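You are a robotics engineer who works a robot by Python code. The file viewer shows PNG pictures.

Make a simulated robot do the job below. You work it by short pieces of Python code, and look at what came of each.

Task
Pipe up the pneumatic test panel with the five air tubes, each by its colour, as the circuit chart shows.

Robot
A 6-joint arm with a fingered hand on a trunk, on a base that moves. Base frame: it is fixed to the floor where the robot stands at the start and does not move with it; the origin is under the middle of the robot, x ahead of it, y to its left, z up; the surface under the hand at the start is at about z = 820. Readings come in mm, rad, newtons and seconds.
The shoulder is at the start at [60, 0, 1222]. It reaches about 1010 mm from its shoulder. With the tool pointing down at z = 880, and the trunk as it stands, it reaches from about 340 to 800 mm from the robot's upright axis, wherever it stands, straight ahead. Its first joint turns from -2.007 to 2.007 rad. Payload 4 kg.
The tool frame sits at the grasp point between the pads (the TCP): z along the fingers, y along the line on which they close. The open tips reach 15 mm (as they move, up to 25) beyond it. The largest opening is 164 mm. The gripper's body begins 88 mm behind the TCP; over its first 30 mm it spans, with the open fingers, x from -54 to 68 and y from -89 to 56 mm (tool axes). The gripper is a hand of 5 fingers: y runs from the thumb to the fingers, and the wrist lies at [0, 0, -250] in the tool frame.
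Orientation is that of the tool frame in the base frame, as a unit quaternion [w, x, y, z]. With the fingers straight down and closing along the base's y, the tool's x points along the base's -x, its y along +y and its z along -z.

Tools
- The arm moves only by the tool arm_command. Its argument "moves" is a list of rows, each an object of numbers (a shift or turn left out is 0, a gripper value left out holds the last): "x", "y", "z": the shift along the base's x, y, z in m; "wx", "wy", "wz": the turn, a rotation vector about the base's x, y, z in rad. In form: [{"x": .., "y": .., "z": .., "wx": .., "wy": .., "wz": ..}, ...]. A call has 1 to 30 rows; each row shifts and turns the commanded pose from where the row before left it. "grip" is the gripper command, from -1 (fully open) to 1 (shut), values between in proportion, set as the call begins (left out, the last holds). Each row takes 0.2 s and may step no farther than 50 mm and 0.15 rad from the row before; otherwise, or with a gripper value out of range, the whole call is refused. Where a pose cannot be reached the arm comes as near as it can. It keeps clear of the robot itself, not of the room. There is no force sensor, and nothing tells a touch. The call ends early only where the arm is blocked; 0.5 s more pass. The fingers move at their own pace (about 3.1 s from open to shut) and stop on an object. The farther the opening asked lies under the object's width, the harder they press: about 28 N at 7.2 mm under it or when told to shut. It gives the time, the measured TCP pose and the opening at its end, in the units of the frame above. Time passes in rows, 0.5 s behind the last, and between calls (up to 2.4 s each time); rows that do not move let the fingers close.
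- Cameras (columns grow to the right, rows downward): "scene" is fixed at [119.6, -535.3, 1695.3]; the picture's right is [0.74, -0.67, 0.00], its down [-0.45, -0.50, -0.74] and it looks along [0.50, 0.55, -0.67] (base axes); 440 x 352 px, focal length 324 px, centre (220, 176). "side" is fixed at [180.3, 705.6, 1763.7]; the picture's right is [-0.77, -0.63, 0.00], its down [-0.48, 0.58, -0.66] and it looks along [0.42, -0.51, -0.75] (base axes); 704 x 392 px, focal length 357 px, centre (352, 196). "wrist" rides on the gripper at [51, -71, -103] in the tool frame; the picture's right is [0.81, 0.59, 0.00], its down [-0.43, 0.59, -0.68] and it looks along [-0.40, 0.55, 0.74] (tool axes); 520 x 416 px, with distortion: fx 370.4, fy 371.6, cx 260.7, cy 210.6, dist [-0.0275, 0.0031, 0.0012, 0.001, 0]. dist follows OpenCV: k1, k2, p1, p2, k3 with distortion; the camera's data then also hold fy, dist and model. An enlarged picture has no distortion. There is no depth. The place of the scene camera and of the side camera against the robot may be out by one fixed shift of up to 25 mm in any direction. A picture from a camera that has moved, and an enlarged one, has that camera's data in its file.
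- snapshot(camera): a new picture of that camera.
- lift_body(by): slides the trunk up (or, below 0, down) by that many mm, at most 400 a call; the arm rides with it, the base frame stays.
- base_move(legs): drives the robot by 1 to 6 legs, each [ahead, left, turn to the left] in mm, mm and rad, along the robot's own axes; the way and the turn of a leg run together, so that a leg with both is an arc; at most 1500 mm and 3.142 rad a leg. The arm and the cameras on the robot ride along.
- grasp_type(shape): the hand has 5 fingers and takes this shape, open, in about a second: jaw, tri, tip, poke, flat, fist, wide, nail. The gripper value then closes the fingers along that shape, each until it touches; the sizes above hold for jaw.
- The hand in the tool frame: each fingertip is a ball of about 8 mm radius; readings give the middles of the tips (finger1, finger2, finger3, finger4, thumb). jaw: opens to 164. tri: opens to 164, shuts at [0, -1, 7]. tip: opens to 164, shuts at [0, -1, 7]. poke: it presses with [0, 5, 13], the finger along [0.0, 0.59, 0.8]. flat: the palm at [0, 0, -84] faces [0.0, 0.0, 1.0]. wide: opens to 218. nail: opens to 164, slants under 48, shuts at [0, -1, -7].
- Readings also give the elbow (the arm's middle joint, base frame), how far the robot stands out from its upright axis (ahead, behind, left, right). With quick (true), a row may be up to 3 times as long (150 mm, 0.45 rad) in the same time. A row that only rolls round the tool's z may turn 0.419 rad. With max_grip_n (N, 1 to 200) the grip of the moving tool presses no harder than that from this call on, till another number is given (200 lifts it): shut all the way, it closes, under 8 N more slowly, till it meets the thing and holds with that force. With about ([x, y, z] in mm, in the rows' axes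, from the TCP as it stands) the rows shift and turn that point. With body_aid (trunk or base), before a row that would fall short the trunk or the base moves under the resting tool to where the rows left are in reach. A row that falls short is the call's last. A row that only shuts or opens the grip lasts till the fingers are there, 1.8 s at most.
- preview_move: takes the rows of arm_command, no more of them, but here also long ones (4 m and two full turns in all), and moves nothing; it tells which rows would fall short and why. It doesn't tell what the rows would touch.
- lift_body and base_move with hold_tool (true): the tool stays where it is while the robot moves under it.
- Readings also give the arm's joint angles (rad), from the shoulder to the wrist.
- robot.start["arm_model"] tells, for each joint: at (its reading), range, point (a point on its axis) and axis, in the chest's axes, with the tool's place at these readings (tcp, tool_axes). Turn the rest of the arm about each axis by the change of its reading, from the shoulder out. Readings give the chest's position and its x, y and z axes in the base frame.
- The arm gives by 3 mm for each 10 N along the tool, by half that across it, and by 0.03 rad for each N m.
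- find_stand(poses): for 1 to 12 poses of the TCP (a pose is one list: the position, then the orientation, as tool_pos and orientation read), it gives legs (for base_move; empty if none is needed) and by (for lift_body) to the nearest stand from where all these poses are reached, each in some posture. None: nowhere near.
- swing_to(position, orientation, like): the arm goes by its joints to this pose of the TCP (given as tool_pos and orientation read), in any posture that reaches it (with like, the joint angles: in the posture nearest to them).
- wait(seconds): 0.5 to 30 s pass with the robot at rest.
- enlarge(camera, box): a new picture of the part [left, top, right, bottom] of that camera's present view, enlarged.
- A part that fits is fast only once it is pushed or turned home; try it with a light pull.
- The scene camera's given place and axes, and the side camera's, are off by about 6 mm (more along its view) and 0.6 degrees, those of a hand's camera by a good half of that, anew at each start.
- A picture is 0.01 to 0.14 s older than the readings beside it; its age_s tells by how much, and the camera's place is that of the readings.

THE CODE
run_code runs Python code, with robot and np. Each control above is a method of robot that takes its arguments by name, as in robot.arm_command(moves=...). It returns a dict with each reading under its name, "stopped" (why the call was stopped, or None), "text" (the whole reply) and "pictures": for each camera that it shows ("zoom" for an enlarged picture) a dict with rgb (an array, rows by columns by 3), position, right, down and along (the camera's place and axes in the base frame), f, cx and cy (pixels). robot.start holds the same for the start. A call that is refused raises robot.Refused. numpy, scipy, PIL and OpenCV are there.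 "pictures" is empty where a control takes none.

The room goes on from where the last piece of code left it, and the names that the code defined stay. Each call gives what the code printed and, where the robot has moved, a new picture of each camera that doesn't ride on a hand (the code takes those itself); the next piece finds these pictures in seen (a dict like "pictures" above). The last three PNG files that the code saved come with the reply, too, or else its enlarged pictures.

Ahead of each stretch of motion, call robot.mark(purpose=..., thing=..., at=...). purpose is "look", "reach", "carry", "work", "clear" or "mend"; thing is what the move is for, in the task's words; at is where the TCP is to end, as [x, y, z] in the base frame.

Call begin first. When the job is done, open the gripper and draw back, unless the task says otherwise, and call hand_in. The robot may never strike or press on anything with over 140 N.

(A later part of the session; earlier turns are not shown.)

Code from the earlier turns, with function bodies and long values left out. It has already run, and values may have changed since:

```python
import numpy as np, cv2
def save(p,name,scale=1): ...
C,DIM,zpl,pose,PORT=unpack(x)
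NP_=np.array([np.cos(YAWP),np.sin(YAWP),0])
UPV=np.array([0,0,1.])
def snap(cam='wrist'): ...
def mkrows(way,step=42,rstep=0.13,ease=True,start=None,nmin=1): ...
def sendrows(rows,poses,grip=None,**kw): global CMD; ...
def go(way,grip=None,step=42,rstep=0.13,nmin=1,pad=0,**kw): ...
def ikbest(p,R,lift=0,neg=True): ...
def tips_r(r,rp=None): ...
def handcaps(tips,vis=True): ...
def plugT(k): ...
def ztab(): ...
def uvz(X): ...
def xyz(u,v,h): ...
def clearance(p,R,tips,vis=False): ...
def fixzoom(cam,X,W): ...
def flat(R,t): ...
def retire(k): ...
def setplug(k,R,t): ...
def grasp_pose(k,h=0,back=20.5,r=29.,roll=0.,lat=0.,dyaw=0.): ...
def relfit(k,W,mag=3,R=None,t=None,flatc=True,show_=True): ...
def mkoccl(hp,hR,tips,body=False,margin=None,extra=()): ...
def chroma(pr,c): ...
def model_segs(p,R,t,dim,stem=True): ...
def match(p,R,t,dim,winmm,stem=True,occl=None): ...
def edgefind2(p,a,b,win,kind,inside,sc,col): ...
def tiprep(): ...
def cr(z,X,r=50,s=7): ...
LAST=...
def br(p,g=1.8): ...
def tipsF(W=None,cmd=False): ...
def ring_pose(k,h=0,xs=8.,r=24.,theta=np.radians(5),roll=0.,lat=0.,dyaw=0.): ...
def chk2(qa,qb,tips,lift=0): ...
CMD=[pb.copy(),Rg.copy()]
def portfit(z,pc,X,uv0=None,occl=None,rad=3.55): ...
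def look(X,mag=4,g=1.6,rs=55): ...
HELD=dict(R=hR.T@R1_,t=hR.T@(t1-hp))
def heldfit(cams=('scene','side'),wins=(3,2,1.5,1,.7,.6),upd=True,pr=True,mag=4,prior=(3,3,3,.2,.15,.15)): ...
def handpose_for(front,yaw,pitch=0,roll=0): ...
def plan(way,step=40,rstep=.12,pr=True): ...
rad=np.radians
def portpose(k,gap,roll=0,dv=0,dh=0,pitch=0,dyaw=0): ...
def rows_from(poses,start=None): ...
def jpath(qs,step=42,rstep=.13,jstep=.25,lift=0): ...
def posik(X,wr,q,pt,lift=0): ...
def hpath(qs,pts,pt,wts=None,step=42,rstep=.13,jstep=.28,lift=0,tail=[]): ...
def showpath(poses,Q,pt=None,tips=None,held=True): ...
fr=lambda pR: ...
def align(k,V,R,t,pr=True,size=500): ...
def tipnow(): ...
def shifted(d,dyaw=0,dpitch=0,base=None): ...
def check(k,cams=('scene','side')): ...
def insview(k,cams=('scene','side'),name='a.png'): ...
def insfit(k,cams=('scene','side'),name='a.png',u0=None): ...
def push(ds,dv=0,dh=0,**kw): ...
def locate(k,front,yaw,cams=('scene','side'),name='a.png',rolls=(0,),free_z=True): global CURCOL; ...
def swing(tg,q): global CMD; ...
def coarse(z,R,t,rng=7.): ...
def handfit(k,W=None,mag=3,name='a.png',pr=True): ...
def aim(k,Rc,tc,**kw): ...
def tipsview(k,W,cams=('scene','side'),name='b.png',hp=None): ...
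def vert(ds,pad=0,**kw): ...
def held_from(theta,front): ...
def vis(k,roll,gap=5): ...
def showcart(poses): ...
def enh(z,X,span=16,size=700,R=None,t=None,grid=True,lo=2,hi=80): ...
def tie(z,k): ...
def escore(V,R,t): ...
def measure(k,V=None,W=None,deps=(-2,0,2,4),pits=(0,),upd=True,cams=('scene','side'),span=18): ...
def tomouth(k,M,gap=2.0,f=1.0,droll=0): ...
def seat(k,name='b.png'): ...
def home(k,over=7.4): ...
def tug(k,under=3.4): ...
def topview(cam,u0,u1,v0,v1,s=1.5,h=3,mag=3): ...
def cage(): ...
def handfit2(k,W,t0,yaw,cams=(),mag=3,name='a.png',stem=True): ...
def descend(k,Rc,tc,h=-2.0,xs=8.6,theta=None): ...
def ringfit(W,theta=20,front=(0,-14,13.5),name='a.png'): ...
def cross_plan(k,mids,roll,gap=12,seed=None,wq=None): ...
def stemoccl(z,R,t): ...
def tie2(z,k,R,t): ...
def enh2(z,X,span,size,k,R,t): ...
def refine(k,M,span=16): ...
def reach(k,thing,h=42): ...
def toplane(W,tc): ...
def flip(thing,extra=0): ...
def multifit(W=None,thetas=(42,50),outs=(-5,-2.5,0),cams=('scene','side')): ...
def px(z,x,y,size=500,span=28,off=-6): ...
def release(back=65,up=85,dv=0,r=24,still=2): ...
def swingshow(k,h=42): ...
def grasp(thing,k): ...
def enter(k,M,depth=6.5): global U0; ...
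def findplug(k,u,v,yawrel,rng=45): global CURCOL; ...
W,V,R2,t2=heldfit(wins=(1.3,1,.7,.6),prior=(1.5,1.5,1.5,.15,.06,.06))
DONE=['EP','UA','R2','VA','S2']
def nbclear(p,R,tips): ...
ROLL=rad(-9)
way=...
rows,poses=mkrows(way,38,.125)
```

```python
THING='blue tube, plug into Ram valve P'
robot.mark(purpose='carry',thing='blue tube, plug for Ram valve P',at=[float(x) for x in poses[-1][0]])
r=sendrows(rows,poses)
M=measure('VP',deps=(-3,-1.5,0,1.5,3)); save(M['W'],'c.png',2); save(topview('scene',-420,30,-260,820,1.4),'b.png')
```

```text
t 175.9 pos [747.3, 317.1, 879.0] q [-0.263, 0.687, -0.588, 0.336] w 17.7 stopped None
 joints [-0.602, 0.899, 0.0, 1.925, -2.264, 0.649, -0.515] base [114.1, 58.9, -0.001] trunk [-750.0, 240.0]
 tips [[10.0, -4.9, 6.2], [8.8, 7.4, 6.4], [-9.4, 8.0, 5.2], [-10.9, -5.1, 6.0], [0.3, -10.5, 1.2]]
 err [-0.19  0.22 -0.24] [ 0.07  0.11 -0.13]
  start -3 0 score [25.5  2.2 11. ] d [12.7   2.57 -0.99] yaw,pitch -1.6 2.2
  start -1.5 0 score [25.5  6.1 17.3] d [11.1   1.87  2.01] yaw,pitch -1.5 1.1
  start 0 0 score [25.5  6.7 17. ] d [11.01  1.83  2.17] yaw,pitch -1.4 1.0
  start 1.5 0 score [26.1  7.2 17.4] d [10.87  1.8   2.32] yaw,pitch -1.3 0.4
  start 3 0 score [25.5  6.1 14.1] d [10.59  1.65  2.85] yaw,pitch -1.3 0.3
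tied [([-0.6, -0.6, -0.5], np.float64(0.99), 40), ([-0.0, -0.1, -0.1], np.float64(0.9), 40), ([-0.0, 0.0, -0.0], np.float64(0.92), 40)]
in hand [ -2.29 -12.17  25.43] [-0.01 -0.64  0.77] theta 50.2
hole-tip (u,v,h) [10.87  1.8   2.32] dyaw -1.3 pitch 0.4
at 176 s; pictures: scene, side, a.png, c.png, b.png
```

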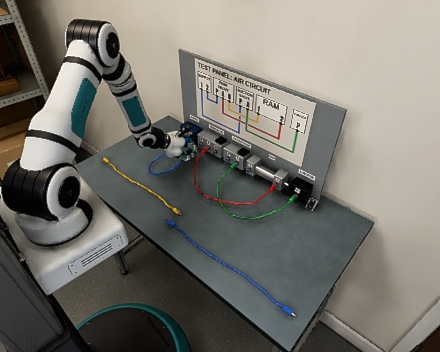

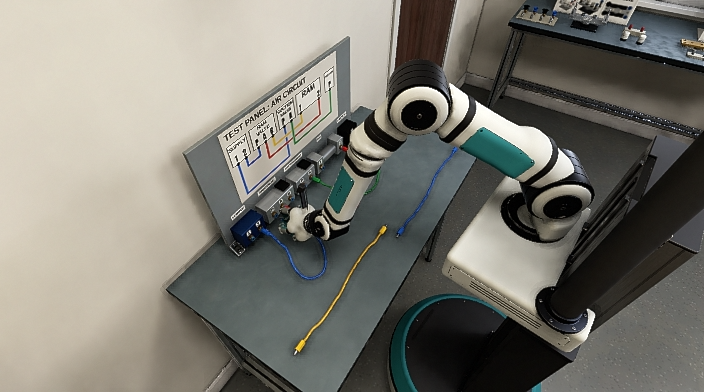

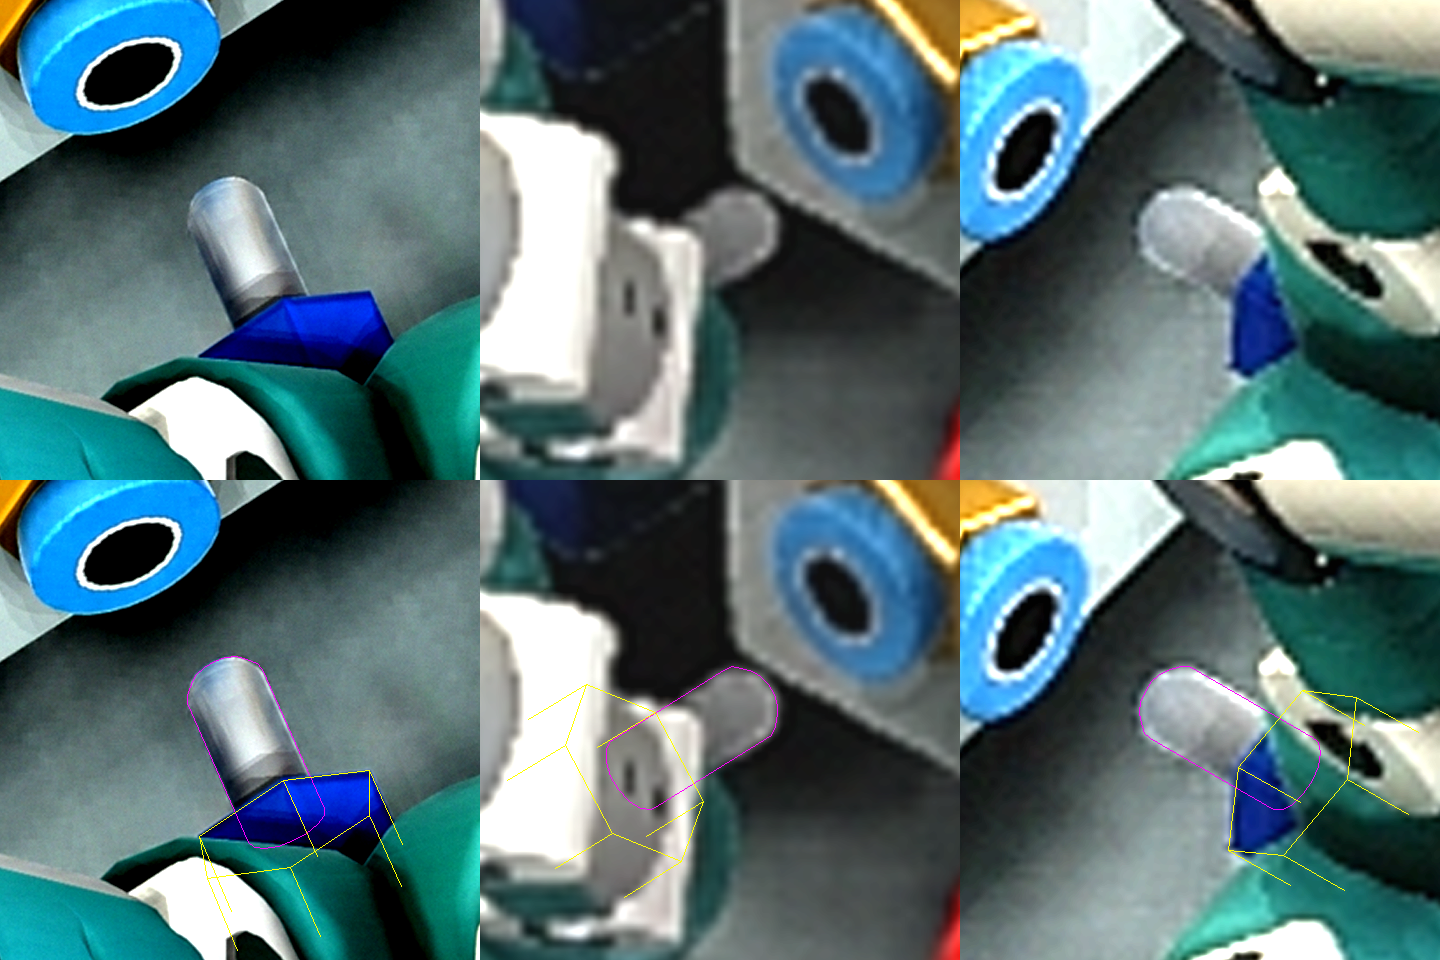

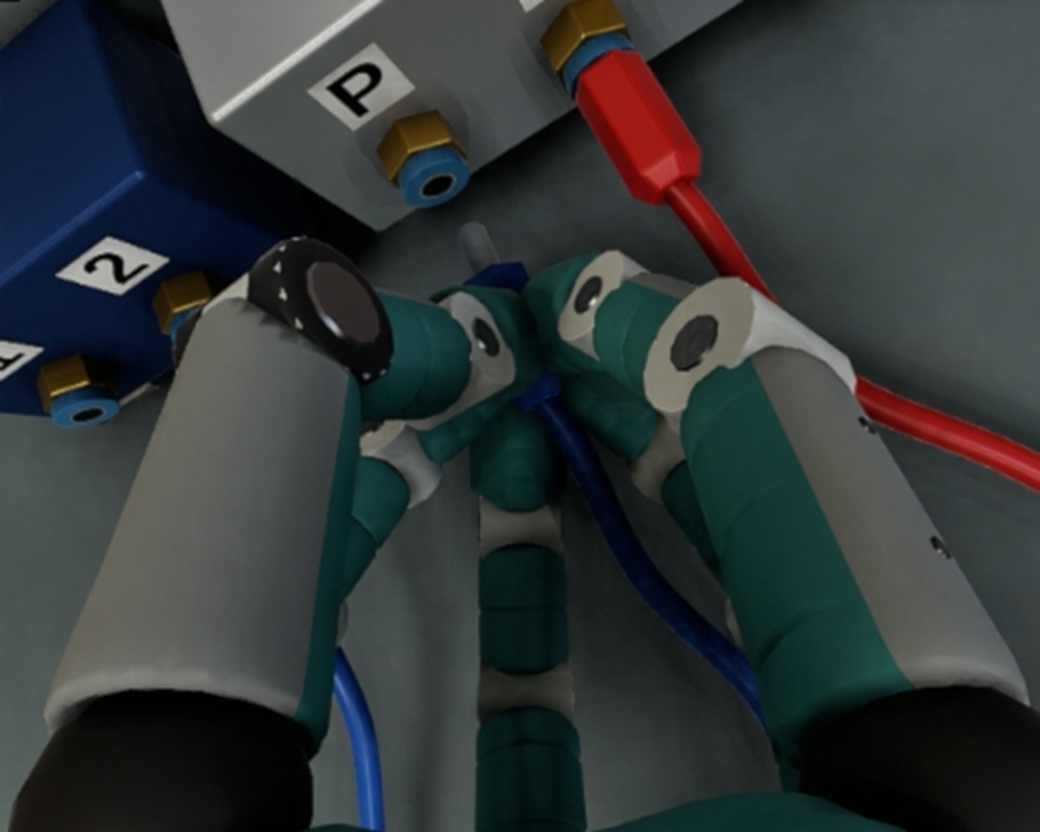

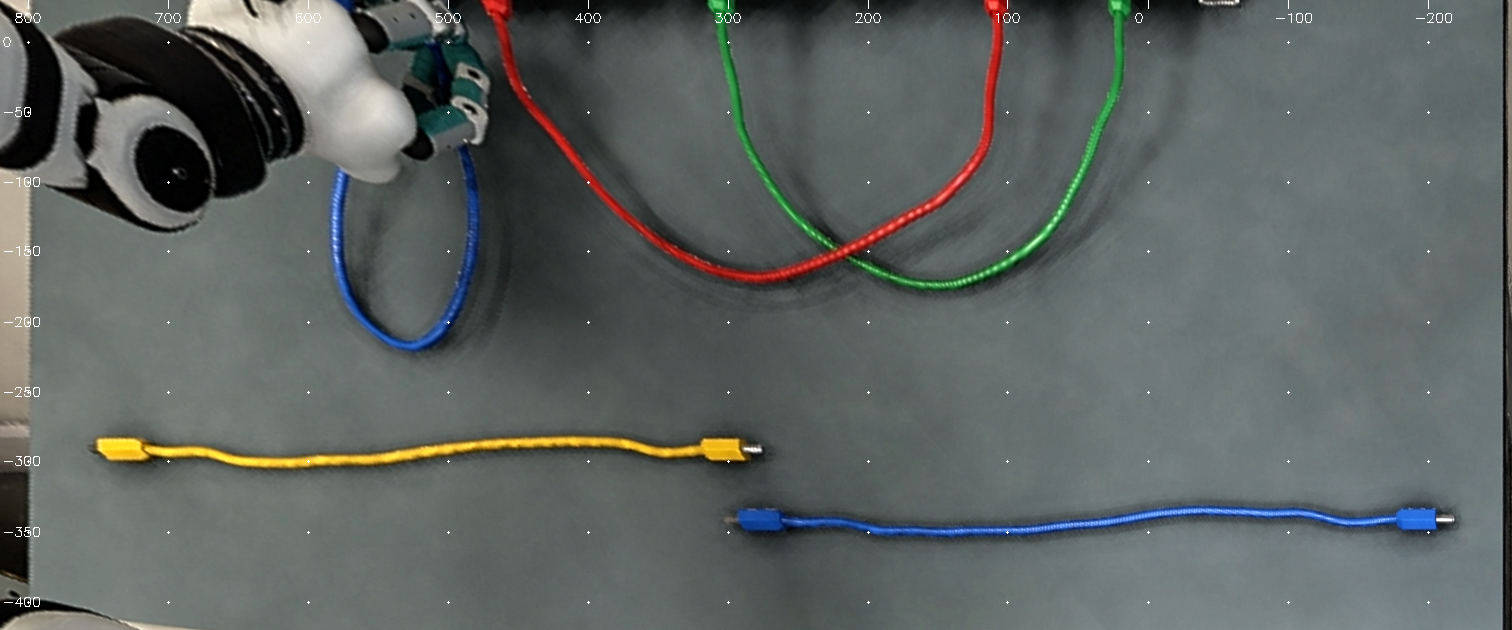

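```python
tg=tomouth('VP',M,f=.8,gap=3)
robot.mark(purpose='carry',thing='blue tube, plug for Ram valve P',at=[float(x) for x in tg[0]])
r=go([tg],nmin=2); M=measure('VP',deps=(-3,-1.5,0,1.5)); M=refine('VP',M)
```

```text
joints [-2.3   0.64 -0.51] home [-2.28  0.61 -0.56] retreat [-2.17  0.63 -0.6 ] clear home (11.4, 11, 38.6) (6.4, 14, 29.1)
t 176.7 pos [755.9, 319.5, 881.0] q [-0.268, 0.691, -0.58, 0.338] w 17.7 stopped None
 joints [-0.593, 0.901, 0.0, 1.913, -2.29, 0.646, -0.517] base [114.1, 58.9, -0.001] trunk [-750.0, 240.0]
 tips [[10.0, -4.9, 6.2], [8.8, 7.4, 6.4], [-9.4, 8.0, 5.2], [-10.9, -5.1, 6.0], [0.3, -10.5, 1.2]]
 err [ 0.76  0.64 -0.33] [-0.15 -0.13 -0.15]
  start -3 0 score [24.9  3.7  9.9] d [ 4.6   0.82 -4.57] yaw,pitch -0.3 2.0
  start -1.5 0 score [25.3  6.2 15.2] d [ 3.14  0.23 -2.02] yaw,pitch -0.2 0.6
  start 0 0 score [25.3  7.6 18. ] d [ 2.48 -0.04 -0.66] yaw,pitch -0.2 0.6
  start 1.5 0 score [25.2  8.  18.9] d [ 2.34 -0.07 -0.55] yaw,pitch -0.1 -0.0
tied [([0.6, -1.7, -0.1], np.float64(0.99), 34), ([-0.1, -0.1, -0.2], np.float64(0.91), 40), ([0.0, 0.0, 0.0], np.float64(0.93), 40)]
in hand [ -2.48 -11.87  26.01] [-0.02 -0.64  0.77] theta 50.3
hole-tip (u,v,h) [ 2.34 -0.07 -0.55] dyaw -0.1 pitch -0.0
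  retie [0.02 0.   0.01] 1.02 27
refined hole-tip [ 2.35 -0.07 -0.64] dyaw -0.1 pitch -0.1 [25.2  8.6 18.6]
at 177 s; pictures: scene, side, a.png
```

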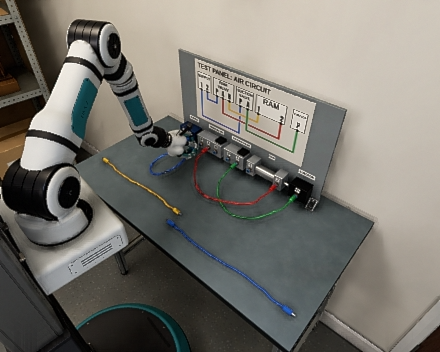

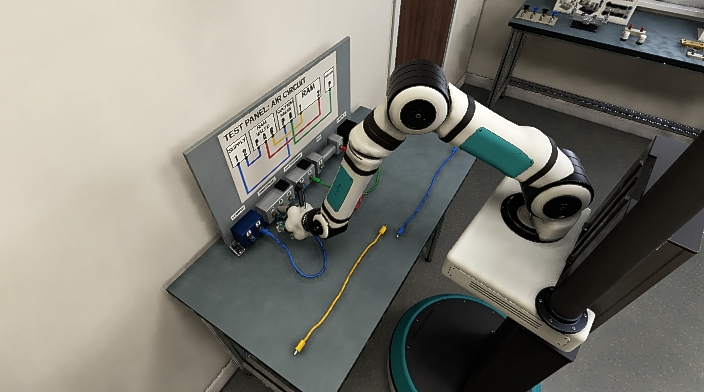

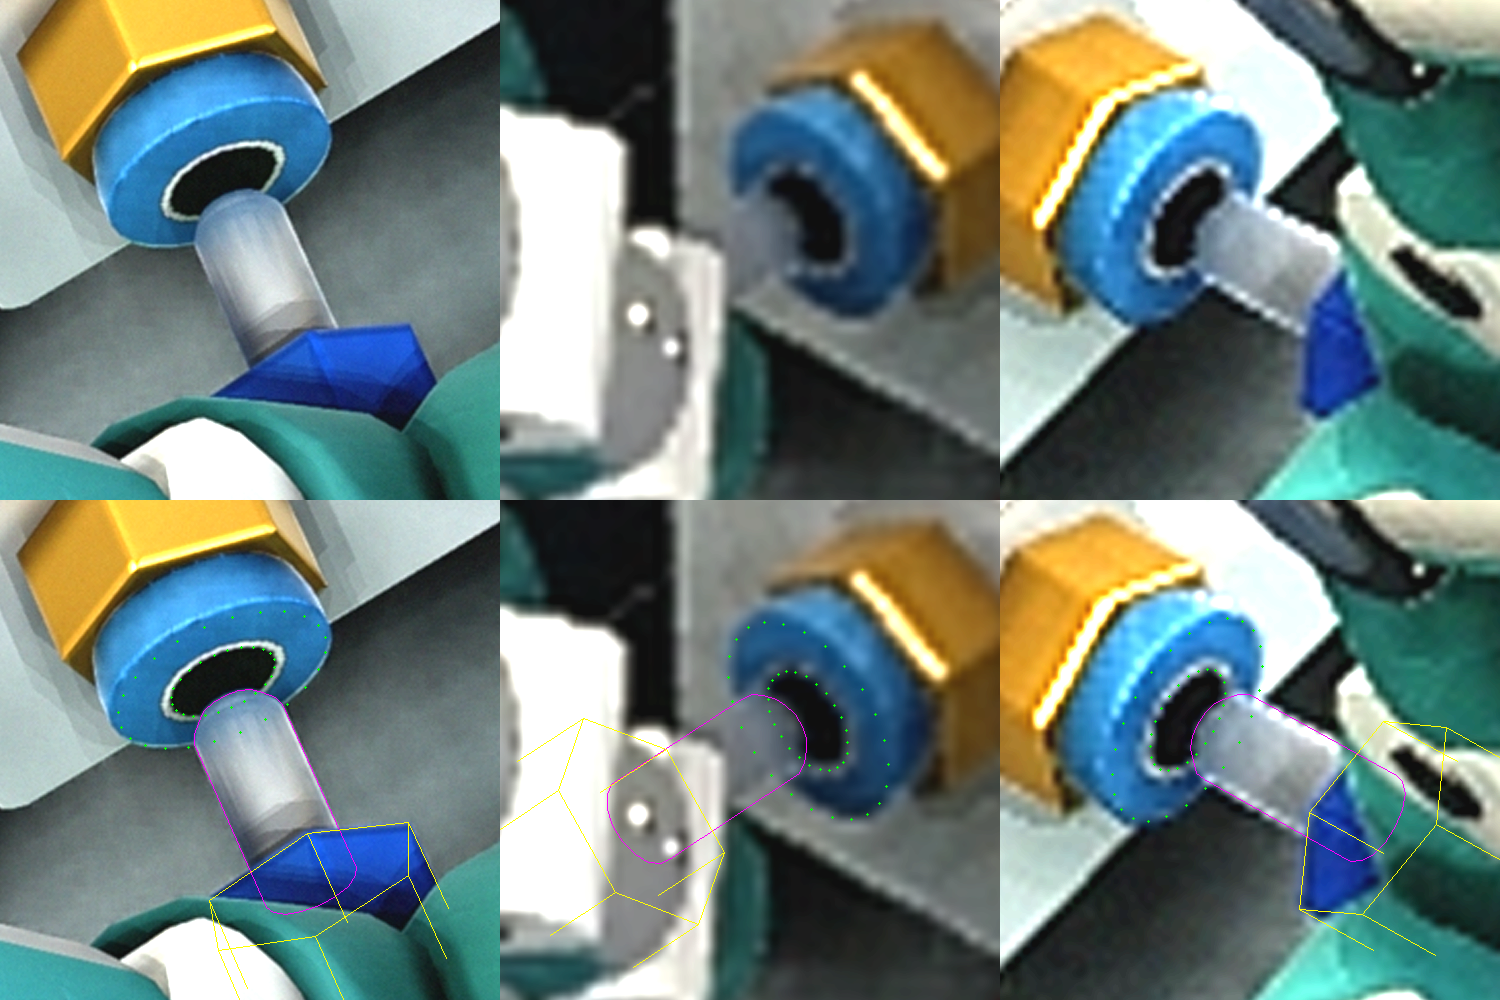

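```python
def yld(): return (CMD[0]-LAST['tool_pos'])@NP_
def plugin(k,M):
    r=enter(k,M); W,V=seat(k,'c.png')
    if yld()>4.0: print('STIFF ENTRY'); return
    W,V=home(k)
    if yld()>4.3: W,V=tug(k)
plugin('VP',M)
```

```text
t 178.0 pos [763.0, 320.2, 880.6] q [-0.266, 0.691, -0.581, 0.337] w 17.2 stopped None
 joints [-0.588, 0.913, 0.0, 1.887, -2.281, 0.635, -0.534] base [114.1, 58.9, -0.001] trunk [-750.0, 240.0]
 tips [[8.6, -5.2, 5.8], [8.8, 7.4, 6.4], [-9.4, 8.0, 5.2], [-10.9, -5.1, 6.0], [0.3, -10.5, 1.2]]
 err [-0.93  0.36 -0.09] [-0.2   0.11 -0.27]
 in hand shift (plug axes) [-0.22 -0.22 -0.06] commanded past contact -6.4 yield 0.9
t 179.3 pos [772.6, 320.6, 880.7] q [-0.267, 0.692, -0.58, 0.337] w 17.6 stopped None
 joints [-0.576, 0.923, 0.0, 1.855, -2.272, 0.616, -0.559] base [114.0, 58.9, -0.001] trunk [-750.0, 240.0]
 tips [[9.1, -3.3, 6.2], [8.8, 7.4, 6.4], [-8.8, 8.3, 5.5], [-10.0, -4.3, 6.1], [0.0, -9.0, -0.3]]
 err [-5.04 -0.87  0.01] [-0.19  0.05 -0.09]
 in hand shift (plug axes) [-0.   -0.3  -0.07] commanded past contact 7.4 yield 5.1
t 180.4 pos [770.3, 320.7, 882.3] q [-0.269, 0.69, -0.58, 0.34] w 16.6 stopped None
 joints [-0.581, 0.918, 0.0, 1.873, -2.288, 0.635, -0.536] base [114.4, 59.0, -0.001] trunk [-750.0, 240.0]
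 tips [[8.6, -4.6, 6.8], [9.1, 7.2, 5.3], [-9.2, 6.7, 5.0], [-9.6, -5.4, 5.9], [-0.2, -10.0, 1.1]]
 err [3.39 0.51 1.61] [-0.17 -0.4  -0.23]
 in hand shift (plug axes) [-0.   -0.22 -0.08] commanded past contact -3.4 yield -3.4
at 180 s; pictures: scene, side, c.png, a.png, b.png
```

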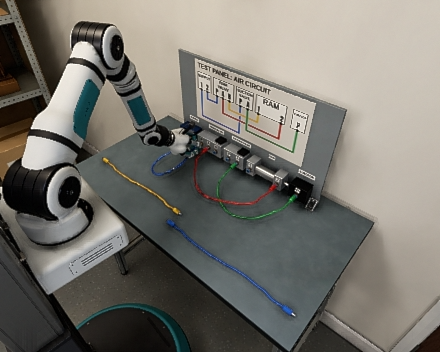

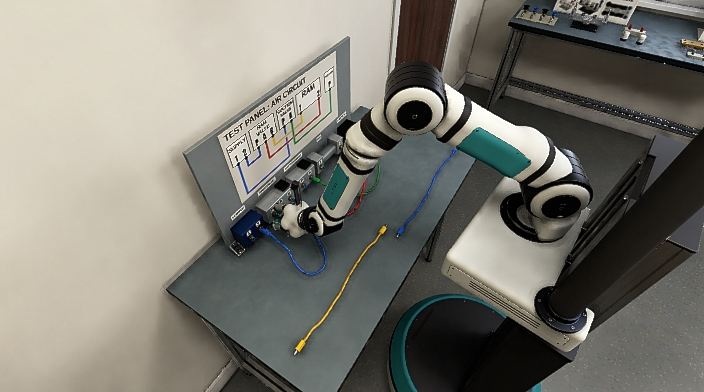

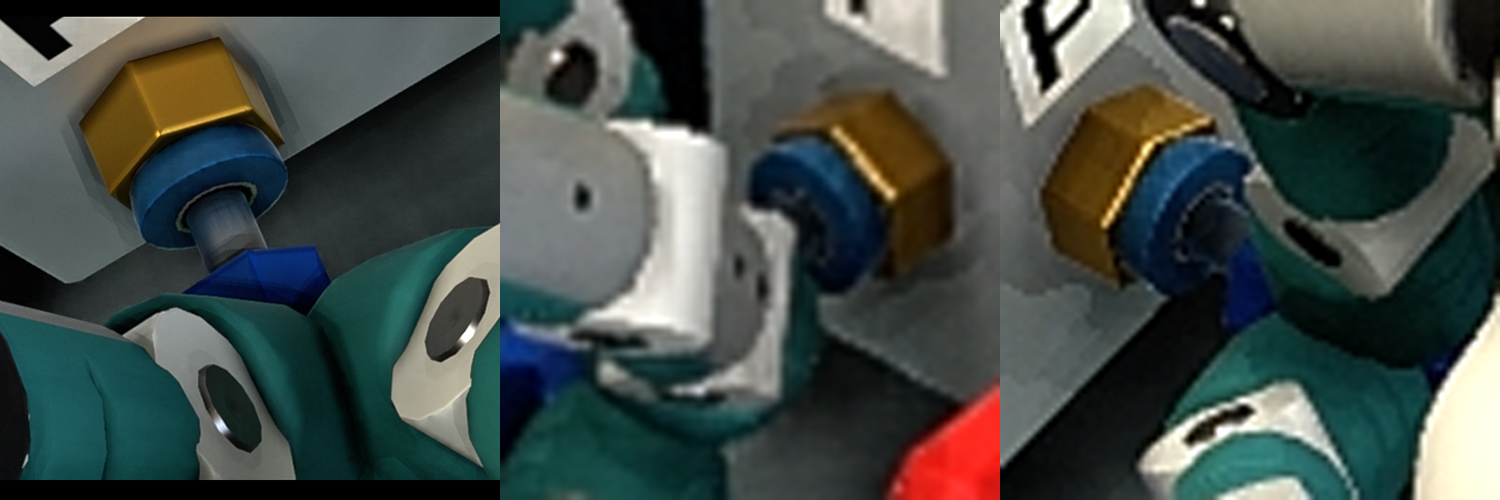

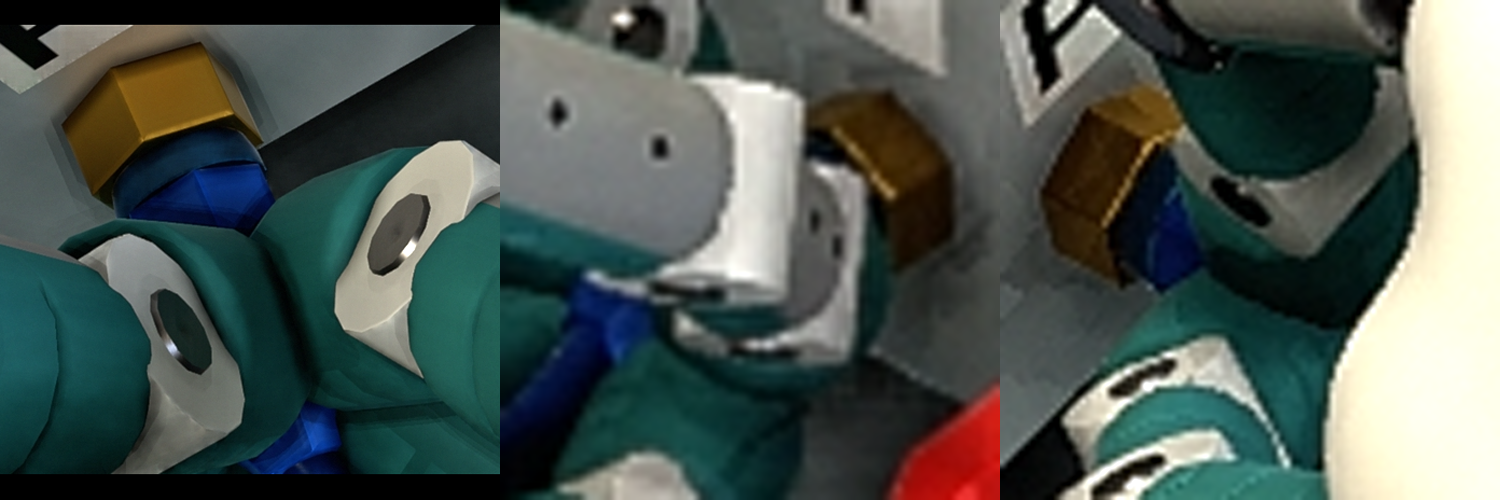

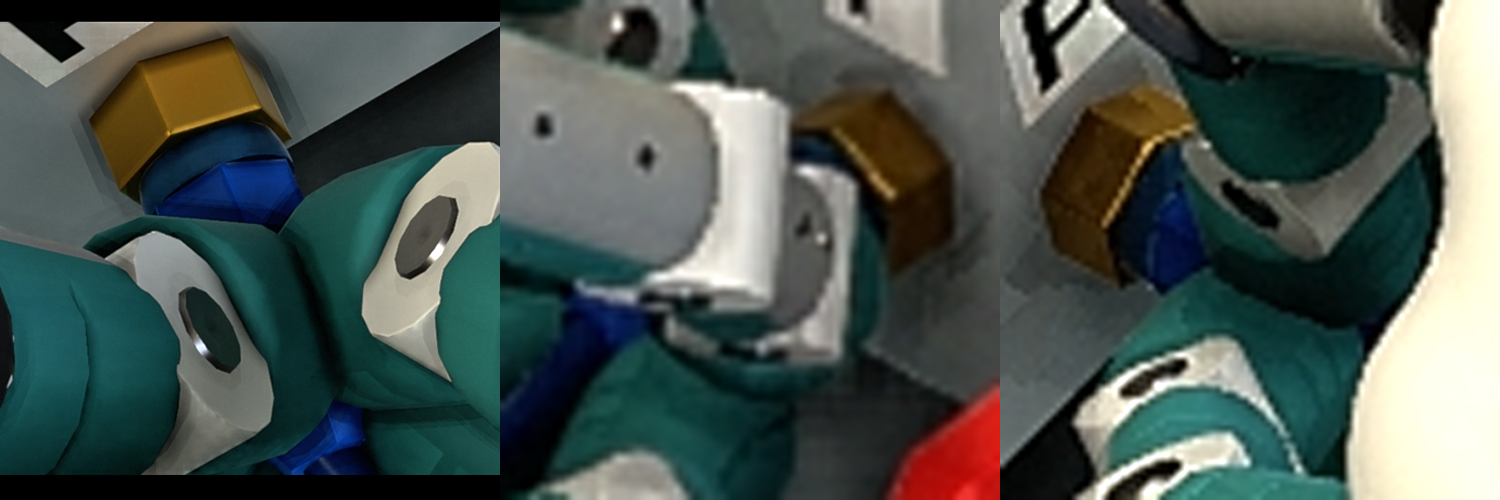

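```python
r=release(70,95,0); DONE.append('VP')
W,V=insview('VP',name='b.png')
R,t=locate('YR',plugT('YR')[1],pose['YR'][2]); print('moved',t-plugT('YR')[1]); setplug('YR',R,t); swingshow('YR',40)
```

```text
margins [1.27 0.93 0.43 0.57 0.77 2.36]
t 183.0 pos [694.2, 327.1, 974.1] q [-0.267, 0.692, -0.58, 0.337] w 32.3 stopped None
 joints [-0.689, 0.604, 0.0, 2.14, -2.098, 0.634, -0.644] base [114.1, 58.9, -0.001] trunk [-750.0, 240.0]
 tips [[23.1, -8.1, 7.7], [14.0, 19.3, 6.8], [-14.9, 19.4, 6.8], [-23.2, -8.4, 5.8], [1.0, -24.5, 7.5]]
 err [-1.28 -1.01 -0.18] [-0.19  0.05 -0.09]
fit cost 4.4 n [26, 29] shift [-0.02 -0.03  0.12] [0.13 0.4  0.11]
YR front [527.76 115.67 825.83] uvz [-292.74  285.78    6.57] ypr [-83.     0.57   2.97]
moved [ 0.16 -0.09  0.12]
[-103.  476.  157.] (115.5, 11, 124.2)
[-132.  407.  130.] (124.2, 11, 101.3)
[-171.  357.  106.] (146.0, 10, 80.1)
[-213.  325.   87.] (175.7, 10, 63.2)
[-250.  310.   73.] (198.5, 9, 51.6)
[-277.  304.   64.] (218.2, 9, 45.1)
[-293.  302.   59.] (234.4, 9, 42.5)
at 183 s; pictures: scene, side, b.png, a.png
```

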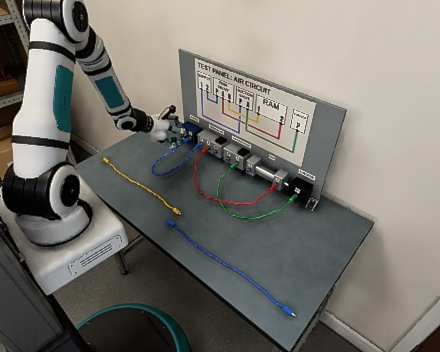

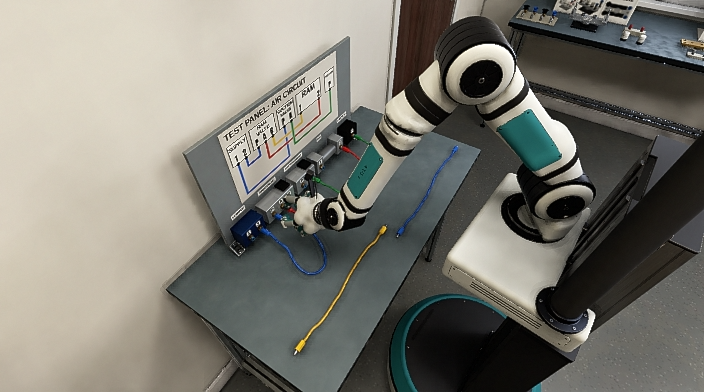

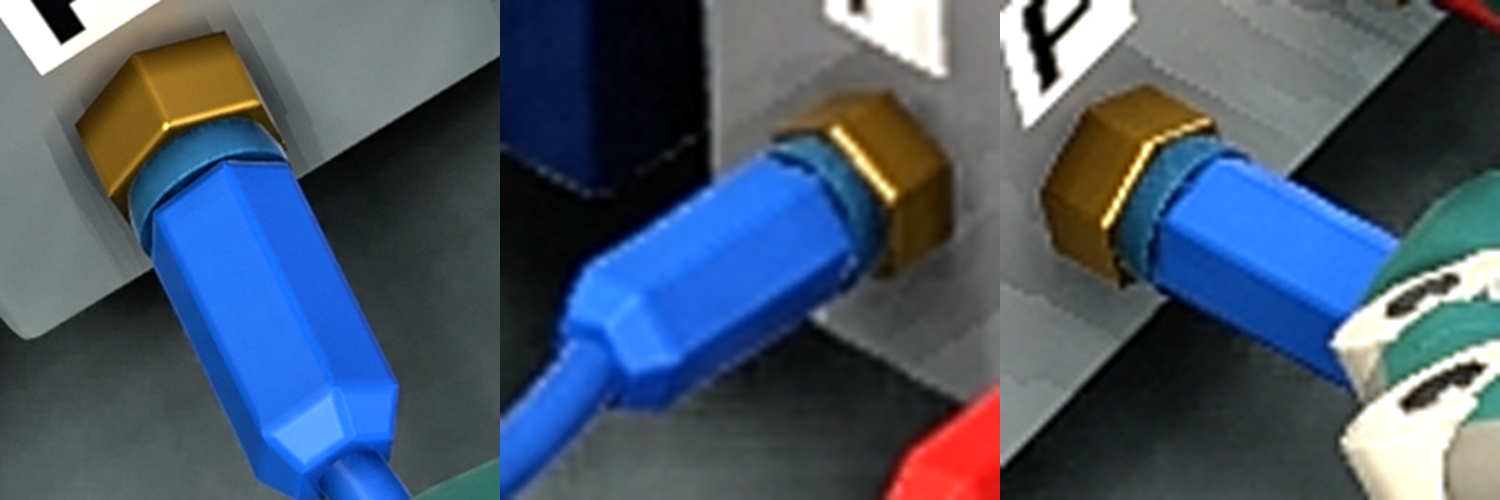

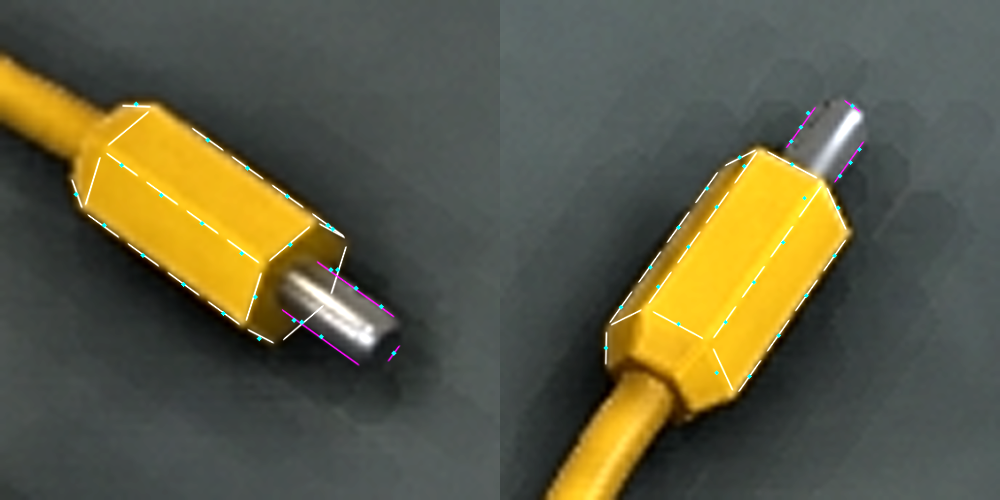

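```python
W,Rc,tc=reach('YR','yellow tube, right plug',38); tc=toplane(W,tc); print(tc-plugT('YR')[1])
```

```text
[-0.26  0.55  0.    2.32 -0.31  0.3  -1.13] (115.5, 40.5, 42, 0)
t 186.4 pos [525.7, 131.4, 877.5] q [0.002, -0.06, 0.997, -0.049] w 32.3 stopped None
 joints [-0.262, 0.538, 0.0, 2.327, -0.316, 0.305, -1.126] base [114.1, 58.9, -0.001] trunk [-750.0, 240.0]
 tips [[23.1, -8.1, 7.7], [14.0, 19.3, 6.8], [-14.9, 19.4, 6.8], [-23.2, -8.4, 5.8], [1.0, -24.5, 7.5]]
 err [-0.05 -0.69  0.97] [-0.33  0.07 -0.12]
fit cost 2.3 n [13] shift [ 0.21 -0.11  0.62] [-2.63  0.43 -0.51]
 vs fixed cams: as read [-0.08  0.05  0.5 ] in commanded frame [ 0.56  0.04 -0.38] ypr [-83.33   0.63   0.38] was yaw -83.0
[ 0.46 -0.09  0.  ]
at 186 s; pictures: scene, side, a.png, c.png
```

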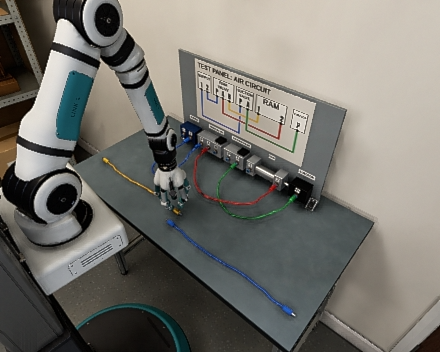

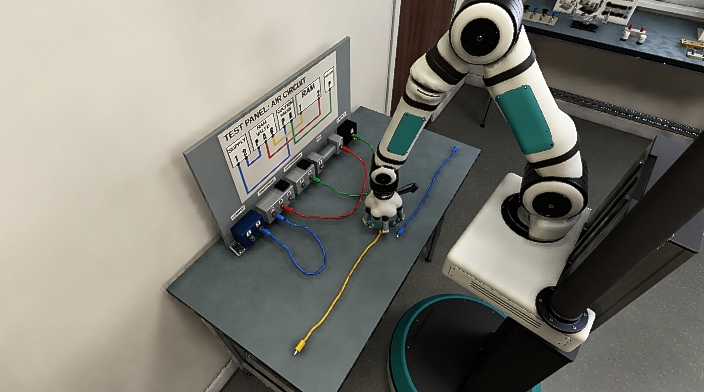

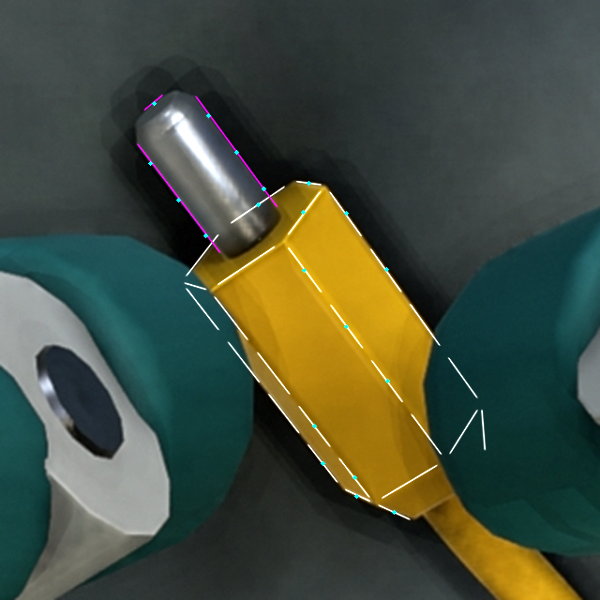

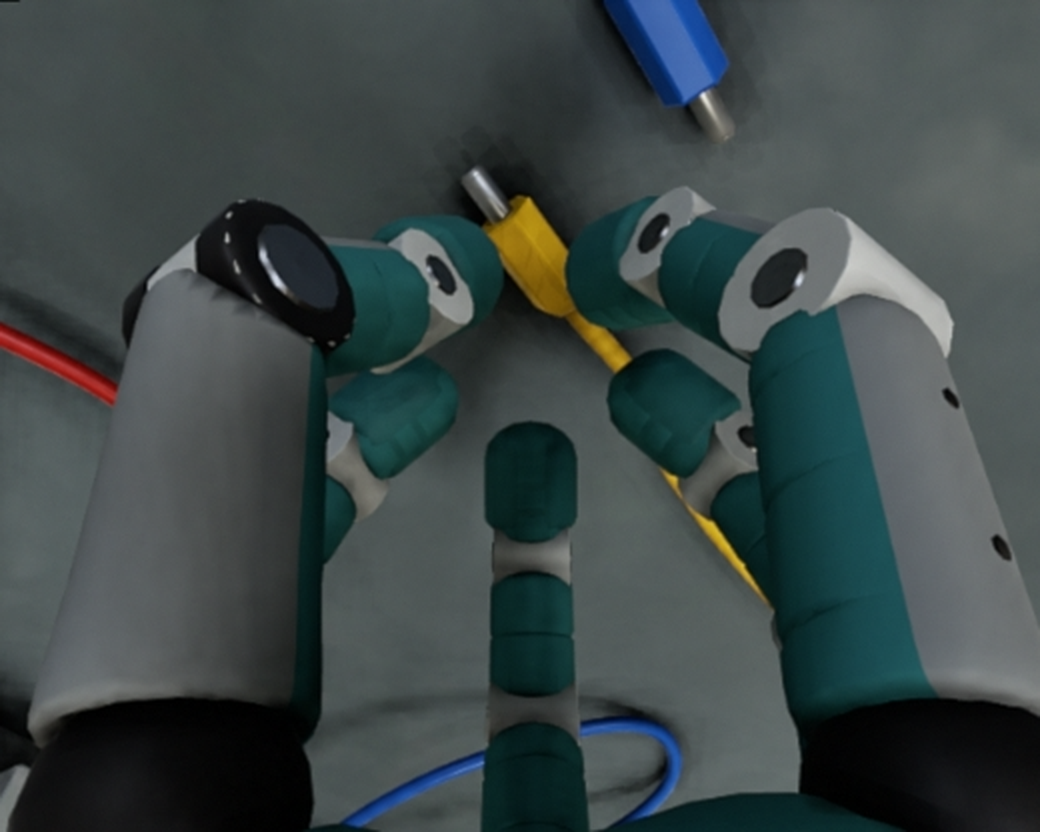

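```python
def flip(thing,extra=0):
    robot.mark(purpose='carry',thing=thing,at=[float(x) for x in CMD[0]+15*UPV])
    r=vert([3,3.5,2.5+extra])
    r=vert([2]*3,pad=1,grip=1,max_grip_n=200)
    if LAST['fingertips'][4][1]<-14.5:
        print('NOT TURNED: easing and tightening'); r=vert([0],grip=1,max_grip_n=1.5); r=vert([0,0],grip=1,max_grip_n=200)
    HELD.update(held_from(rad(48),[-.8,-13.5,23]))
    W,V,R2,t2=heldfit(wins=(1.5,1.2,1,.7,.6),prior=(1.5,1.5,1.5,.15,.06,.06)); print('tip',uvz(t2+12.9*R2[:,0]))
    save(br(W,1.5),'c.png',2); return W
W=descend('YR',Rc,tc,h=-2.3,xs=7.6)
```

```text
t 187.9 pos [527.5, 130.8, 839.5] q [0.002, -0.061, 0.997, -0.05] w 32.7 stopped None
 joints [-0.264, 0.658, 0.0, 2.288, -0.44, 0.232, -0.998] base [114.1, 58.9, -0.001] trunk [-750.0, 240.0]
 tips [[23.1, -8.1, 7.7], [14.0, 19.3, 6.8], [-14.9, 19.4, 6.8], [-23.2, -8.4, 5.8], [0.1, -24.0, 5.8]]
 err [ 1.25 -1.61  3.27] [-0.45  0.07  0.33]
at 188 s; pictures: scene, side, b.png, c.png
```

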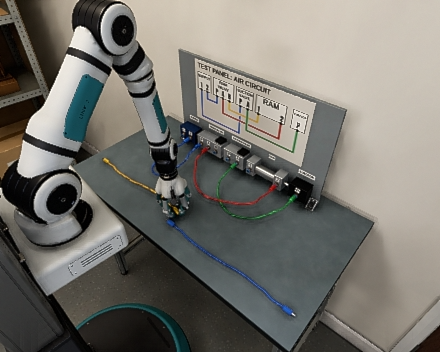

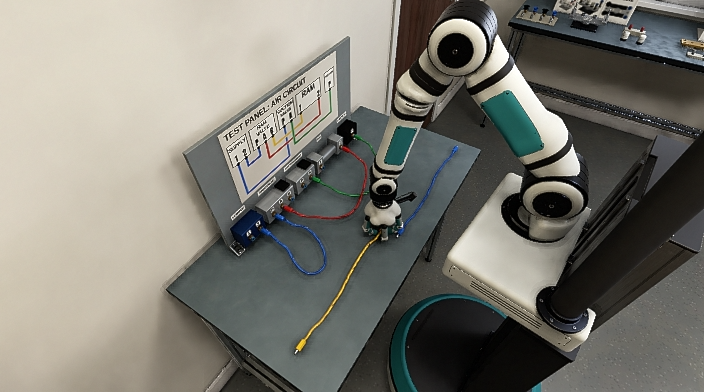

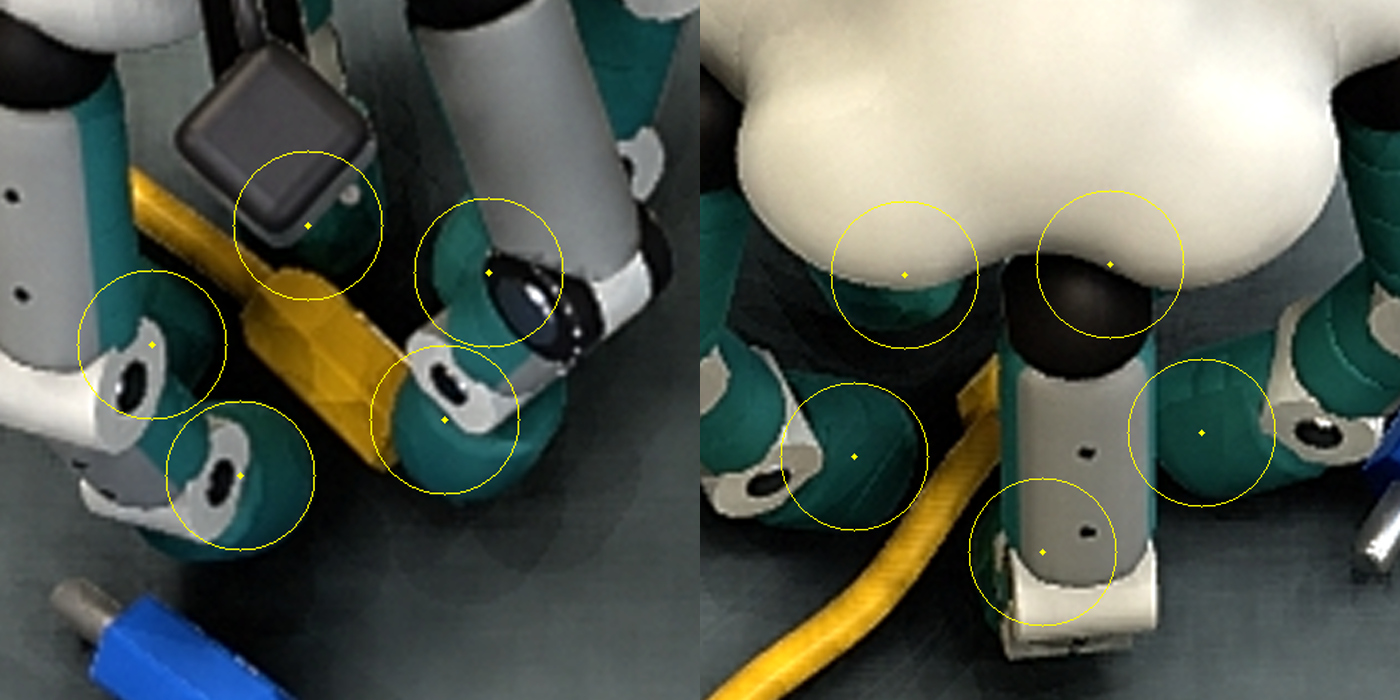

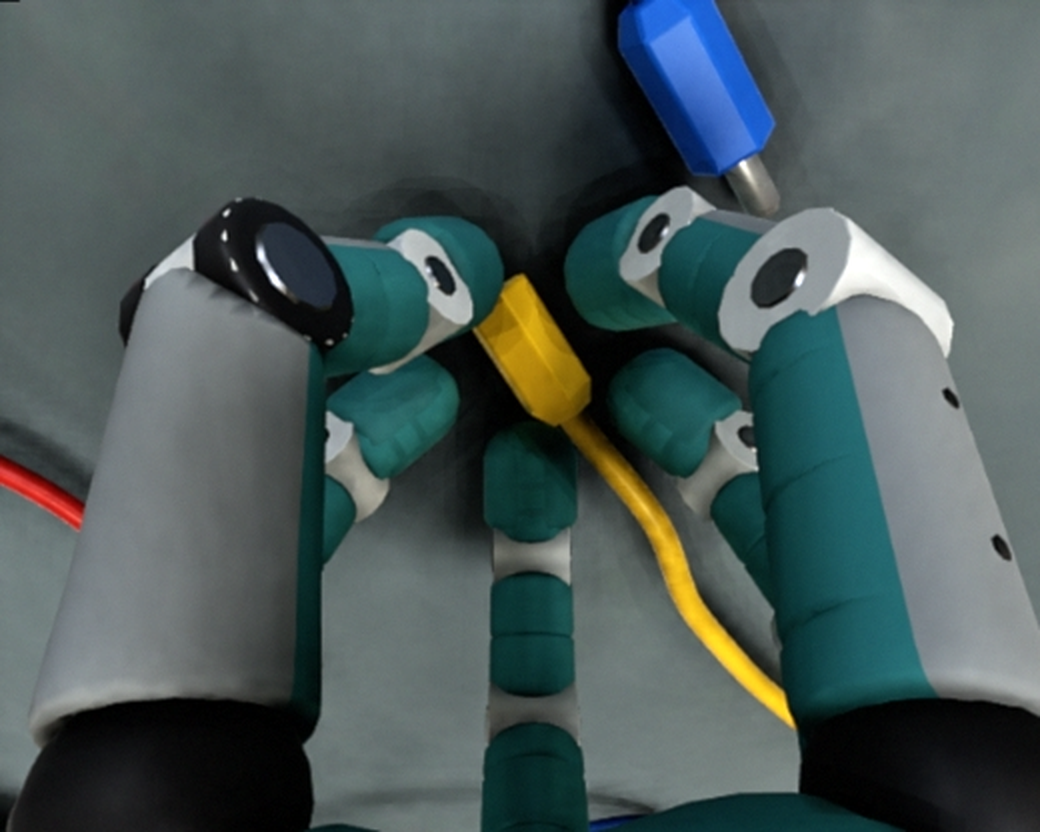

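```python
def grasp(thing,k):
    r=sendrows([{'x':0.0}]*3,[CMD],grip=1,max_grip_n=4); T=np.array(LAST['fingertips'])
    if T[4,1]<-21.5 and max(abs(T[0,0]),abs(T[3,0]))<15.5: return flip(thing,1.0)
    W=snap(); print('CAGE NOT AS USUAL'); tipsview(k,W); save(br(W,1.5),'c.png',2); return W
W=grasp('yellow tube, right plug','YR')
```

```text
t 189.6 pos [526.2, 133.2, 838.2] q [0.002, -0.057, 0.997, -0.049] w 22.5 stopped None
 joints [-0.262, 0.658, 0.0, 2.288, -0.419, 0.23, -1.012] base [114.1, 59.0, -0.001] trunk [-750.0, 240.0]
 tips [[14.6, -4.4, 6.6], [9.2, 12.4, 7.7], [-8.7, 11.8, 8.3], [-12.3, -4.2, 7.4], [0.9, -24.7, 6.0]]
 err [-0.05  0.79  1.97] [-0.33  0.05 -0.13]
t 190.5 pos [526.7, 133.0, 846.5] q [0.001, -0.056, 0.997, -0.045] w 22.2 stopped None
 joints [-0.26, 0.634, 0.0, 2.297, -0.377, 0.243, -1.056] base [114.1, 58.9, -0.001] trunk [-750.0, 240.0]
 tips [[14.6, -4.4, 6.6], [9.7, 11.8, 7.0], [-8.7, 11.0, 7.6], [-12.3, -4.2, 7.4], [0.9, -24.7, 6.0]]
 err [0.45 0.59 0.27] [ 0.12  0.19 -0.25]
t 191.7 pos [526.6, 131.9, 852.9] q [0.0, -0.056, 0.997, -0.045] w 20.4 stopped None
 joints [-0.258, 0.614, 0.0, 2.302, -0.36, 0.255, -1.075] base [114.1, 58.9, -0.001] trunk [-750.0, 240.0]
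 tips [[11.2, -4.9, 5.8], [7.7, 6.9, 4.6], [-8.3, 6.0, 5.7], [-10.4, -4.9, 5.5], [-0.3, -12.7, -0.5]]
 err [ 0.35 -0.51  0.67] [ 0.11  0.3  -0.25]
fit cost 4.7 n [11, 12, 0] shift [ 1.21 -0.54  1.15] [-4.43  4.28  3.  ]
in hand: front [ -1.   -14.27  23.86] axis [-0.05 -0.61  0.79] theta_rel 52.3 tip moved [-0.84  0.    1.48]
tip [-291.21  277.22    1.35]
at 192 s; pictures: scene, side, a.png, c.png
```

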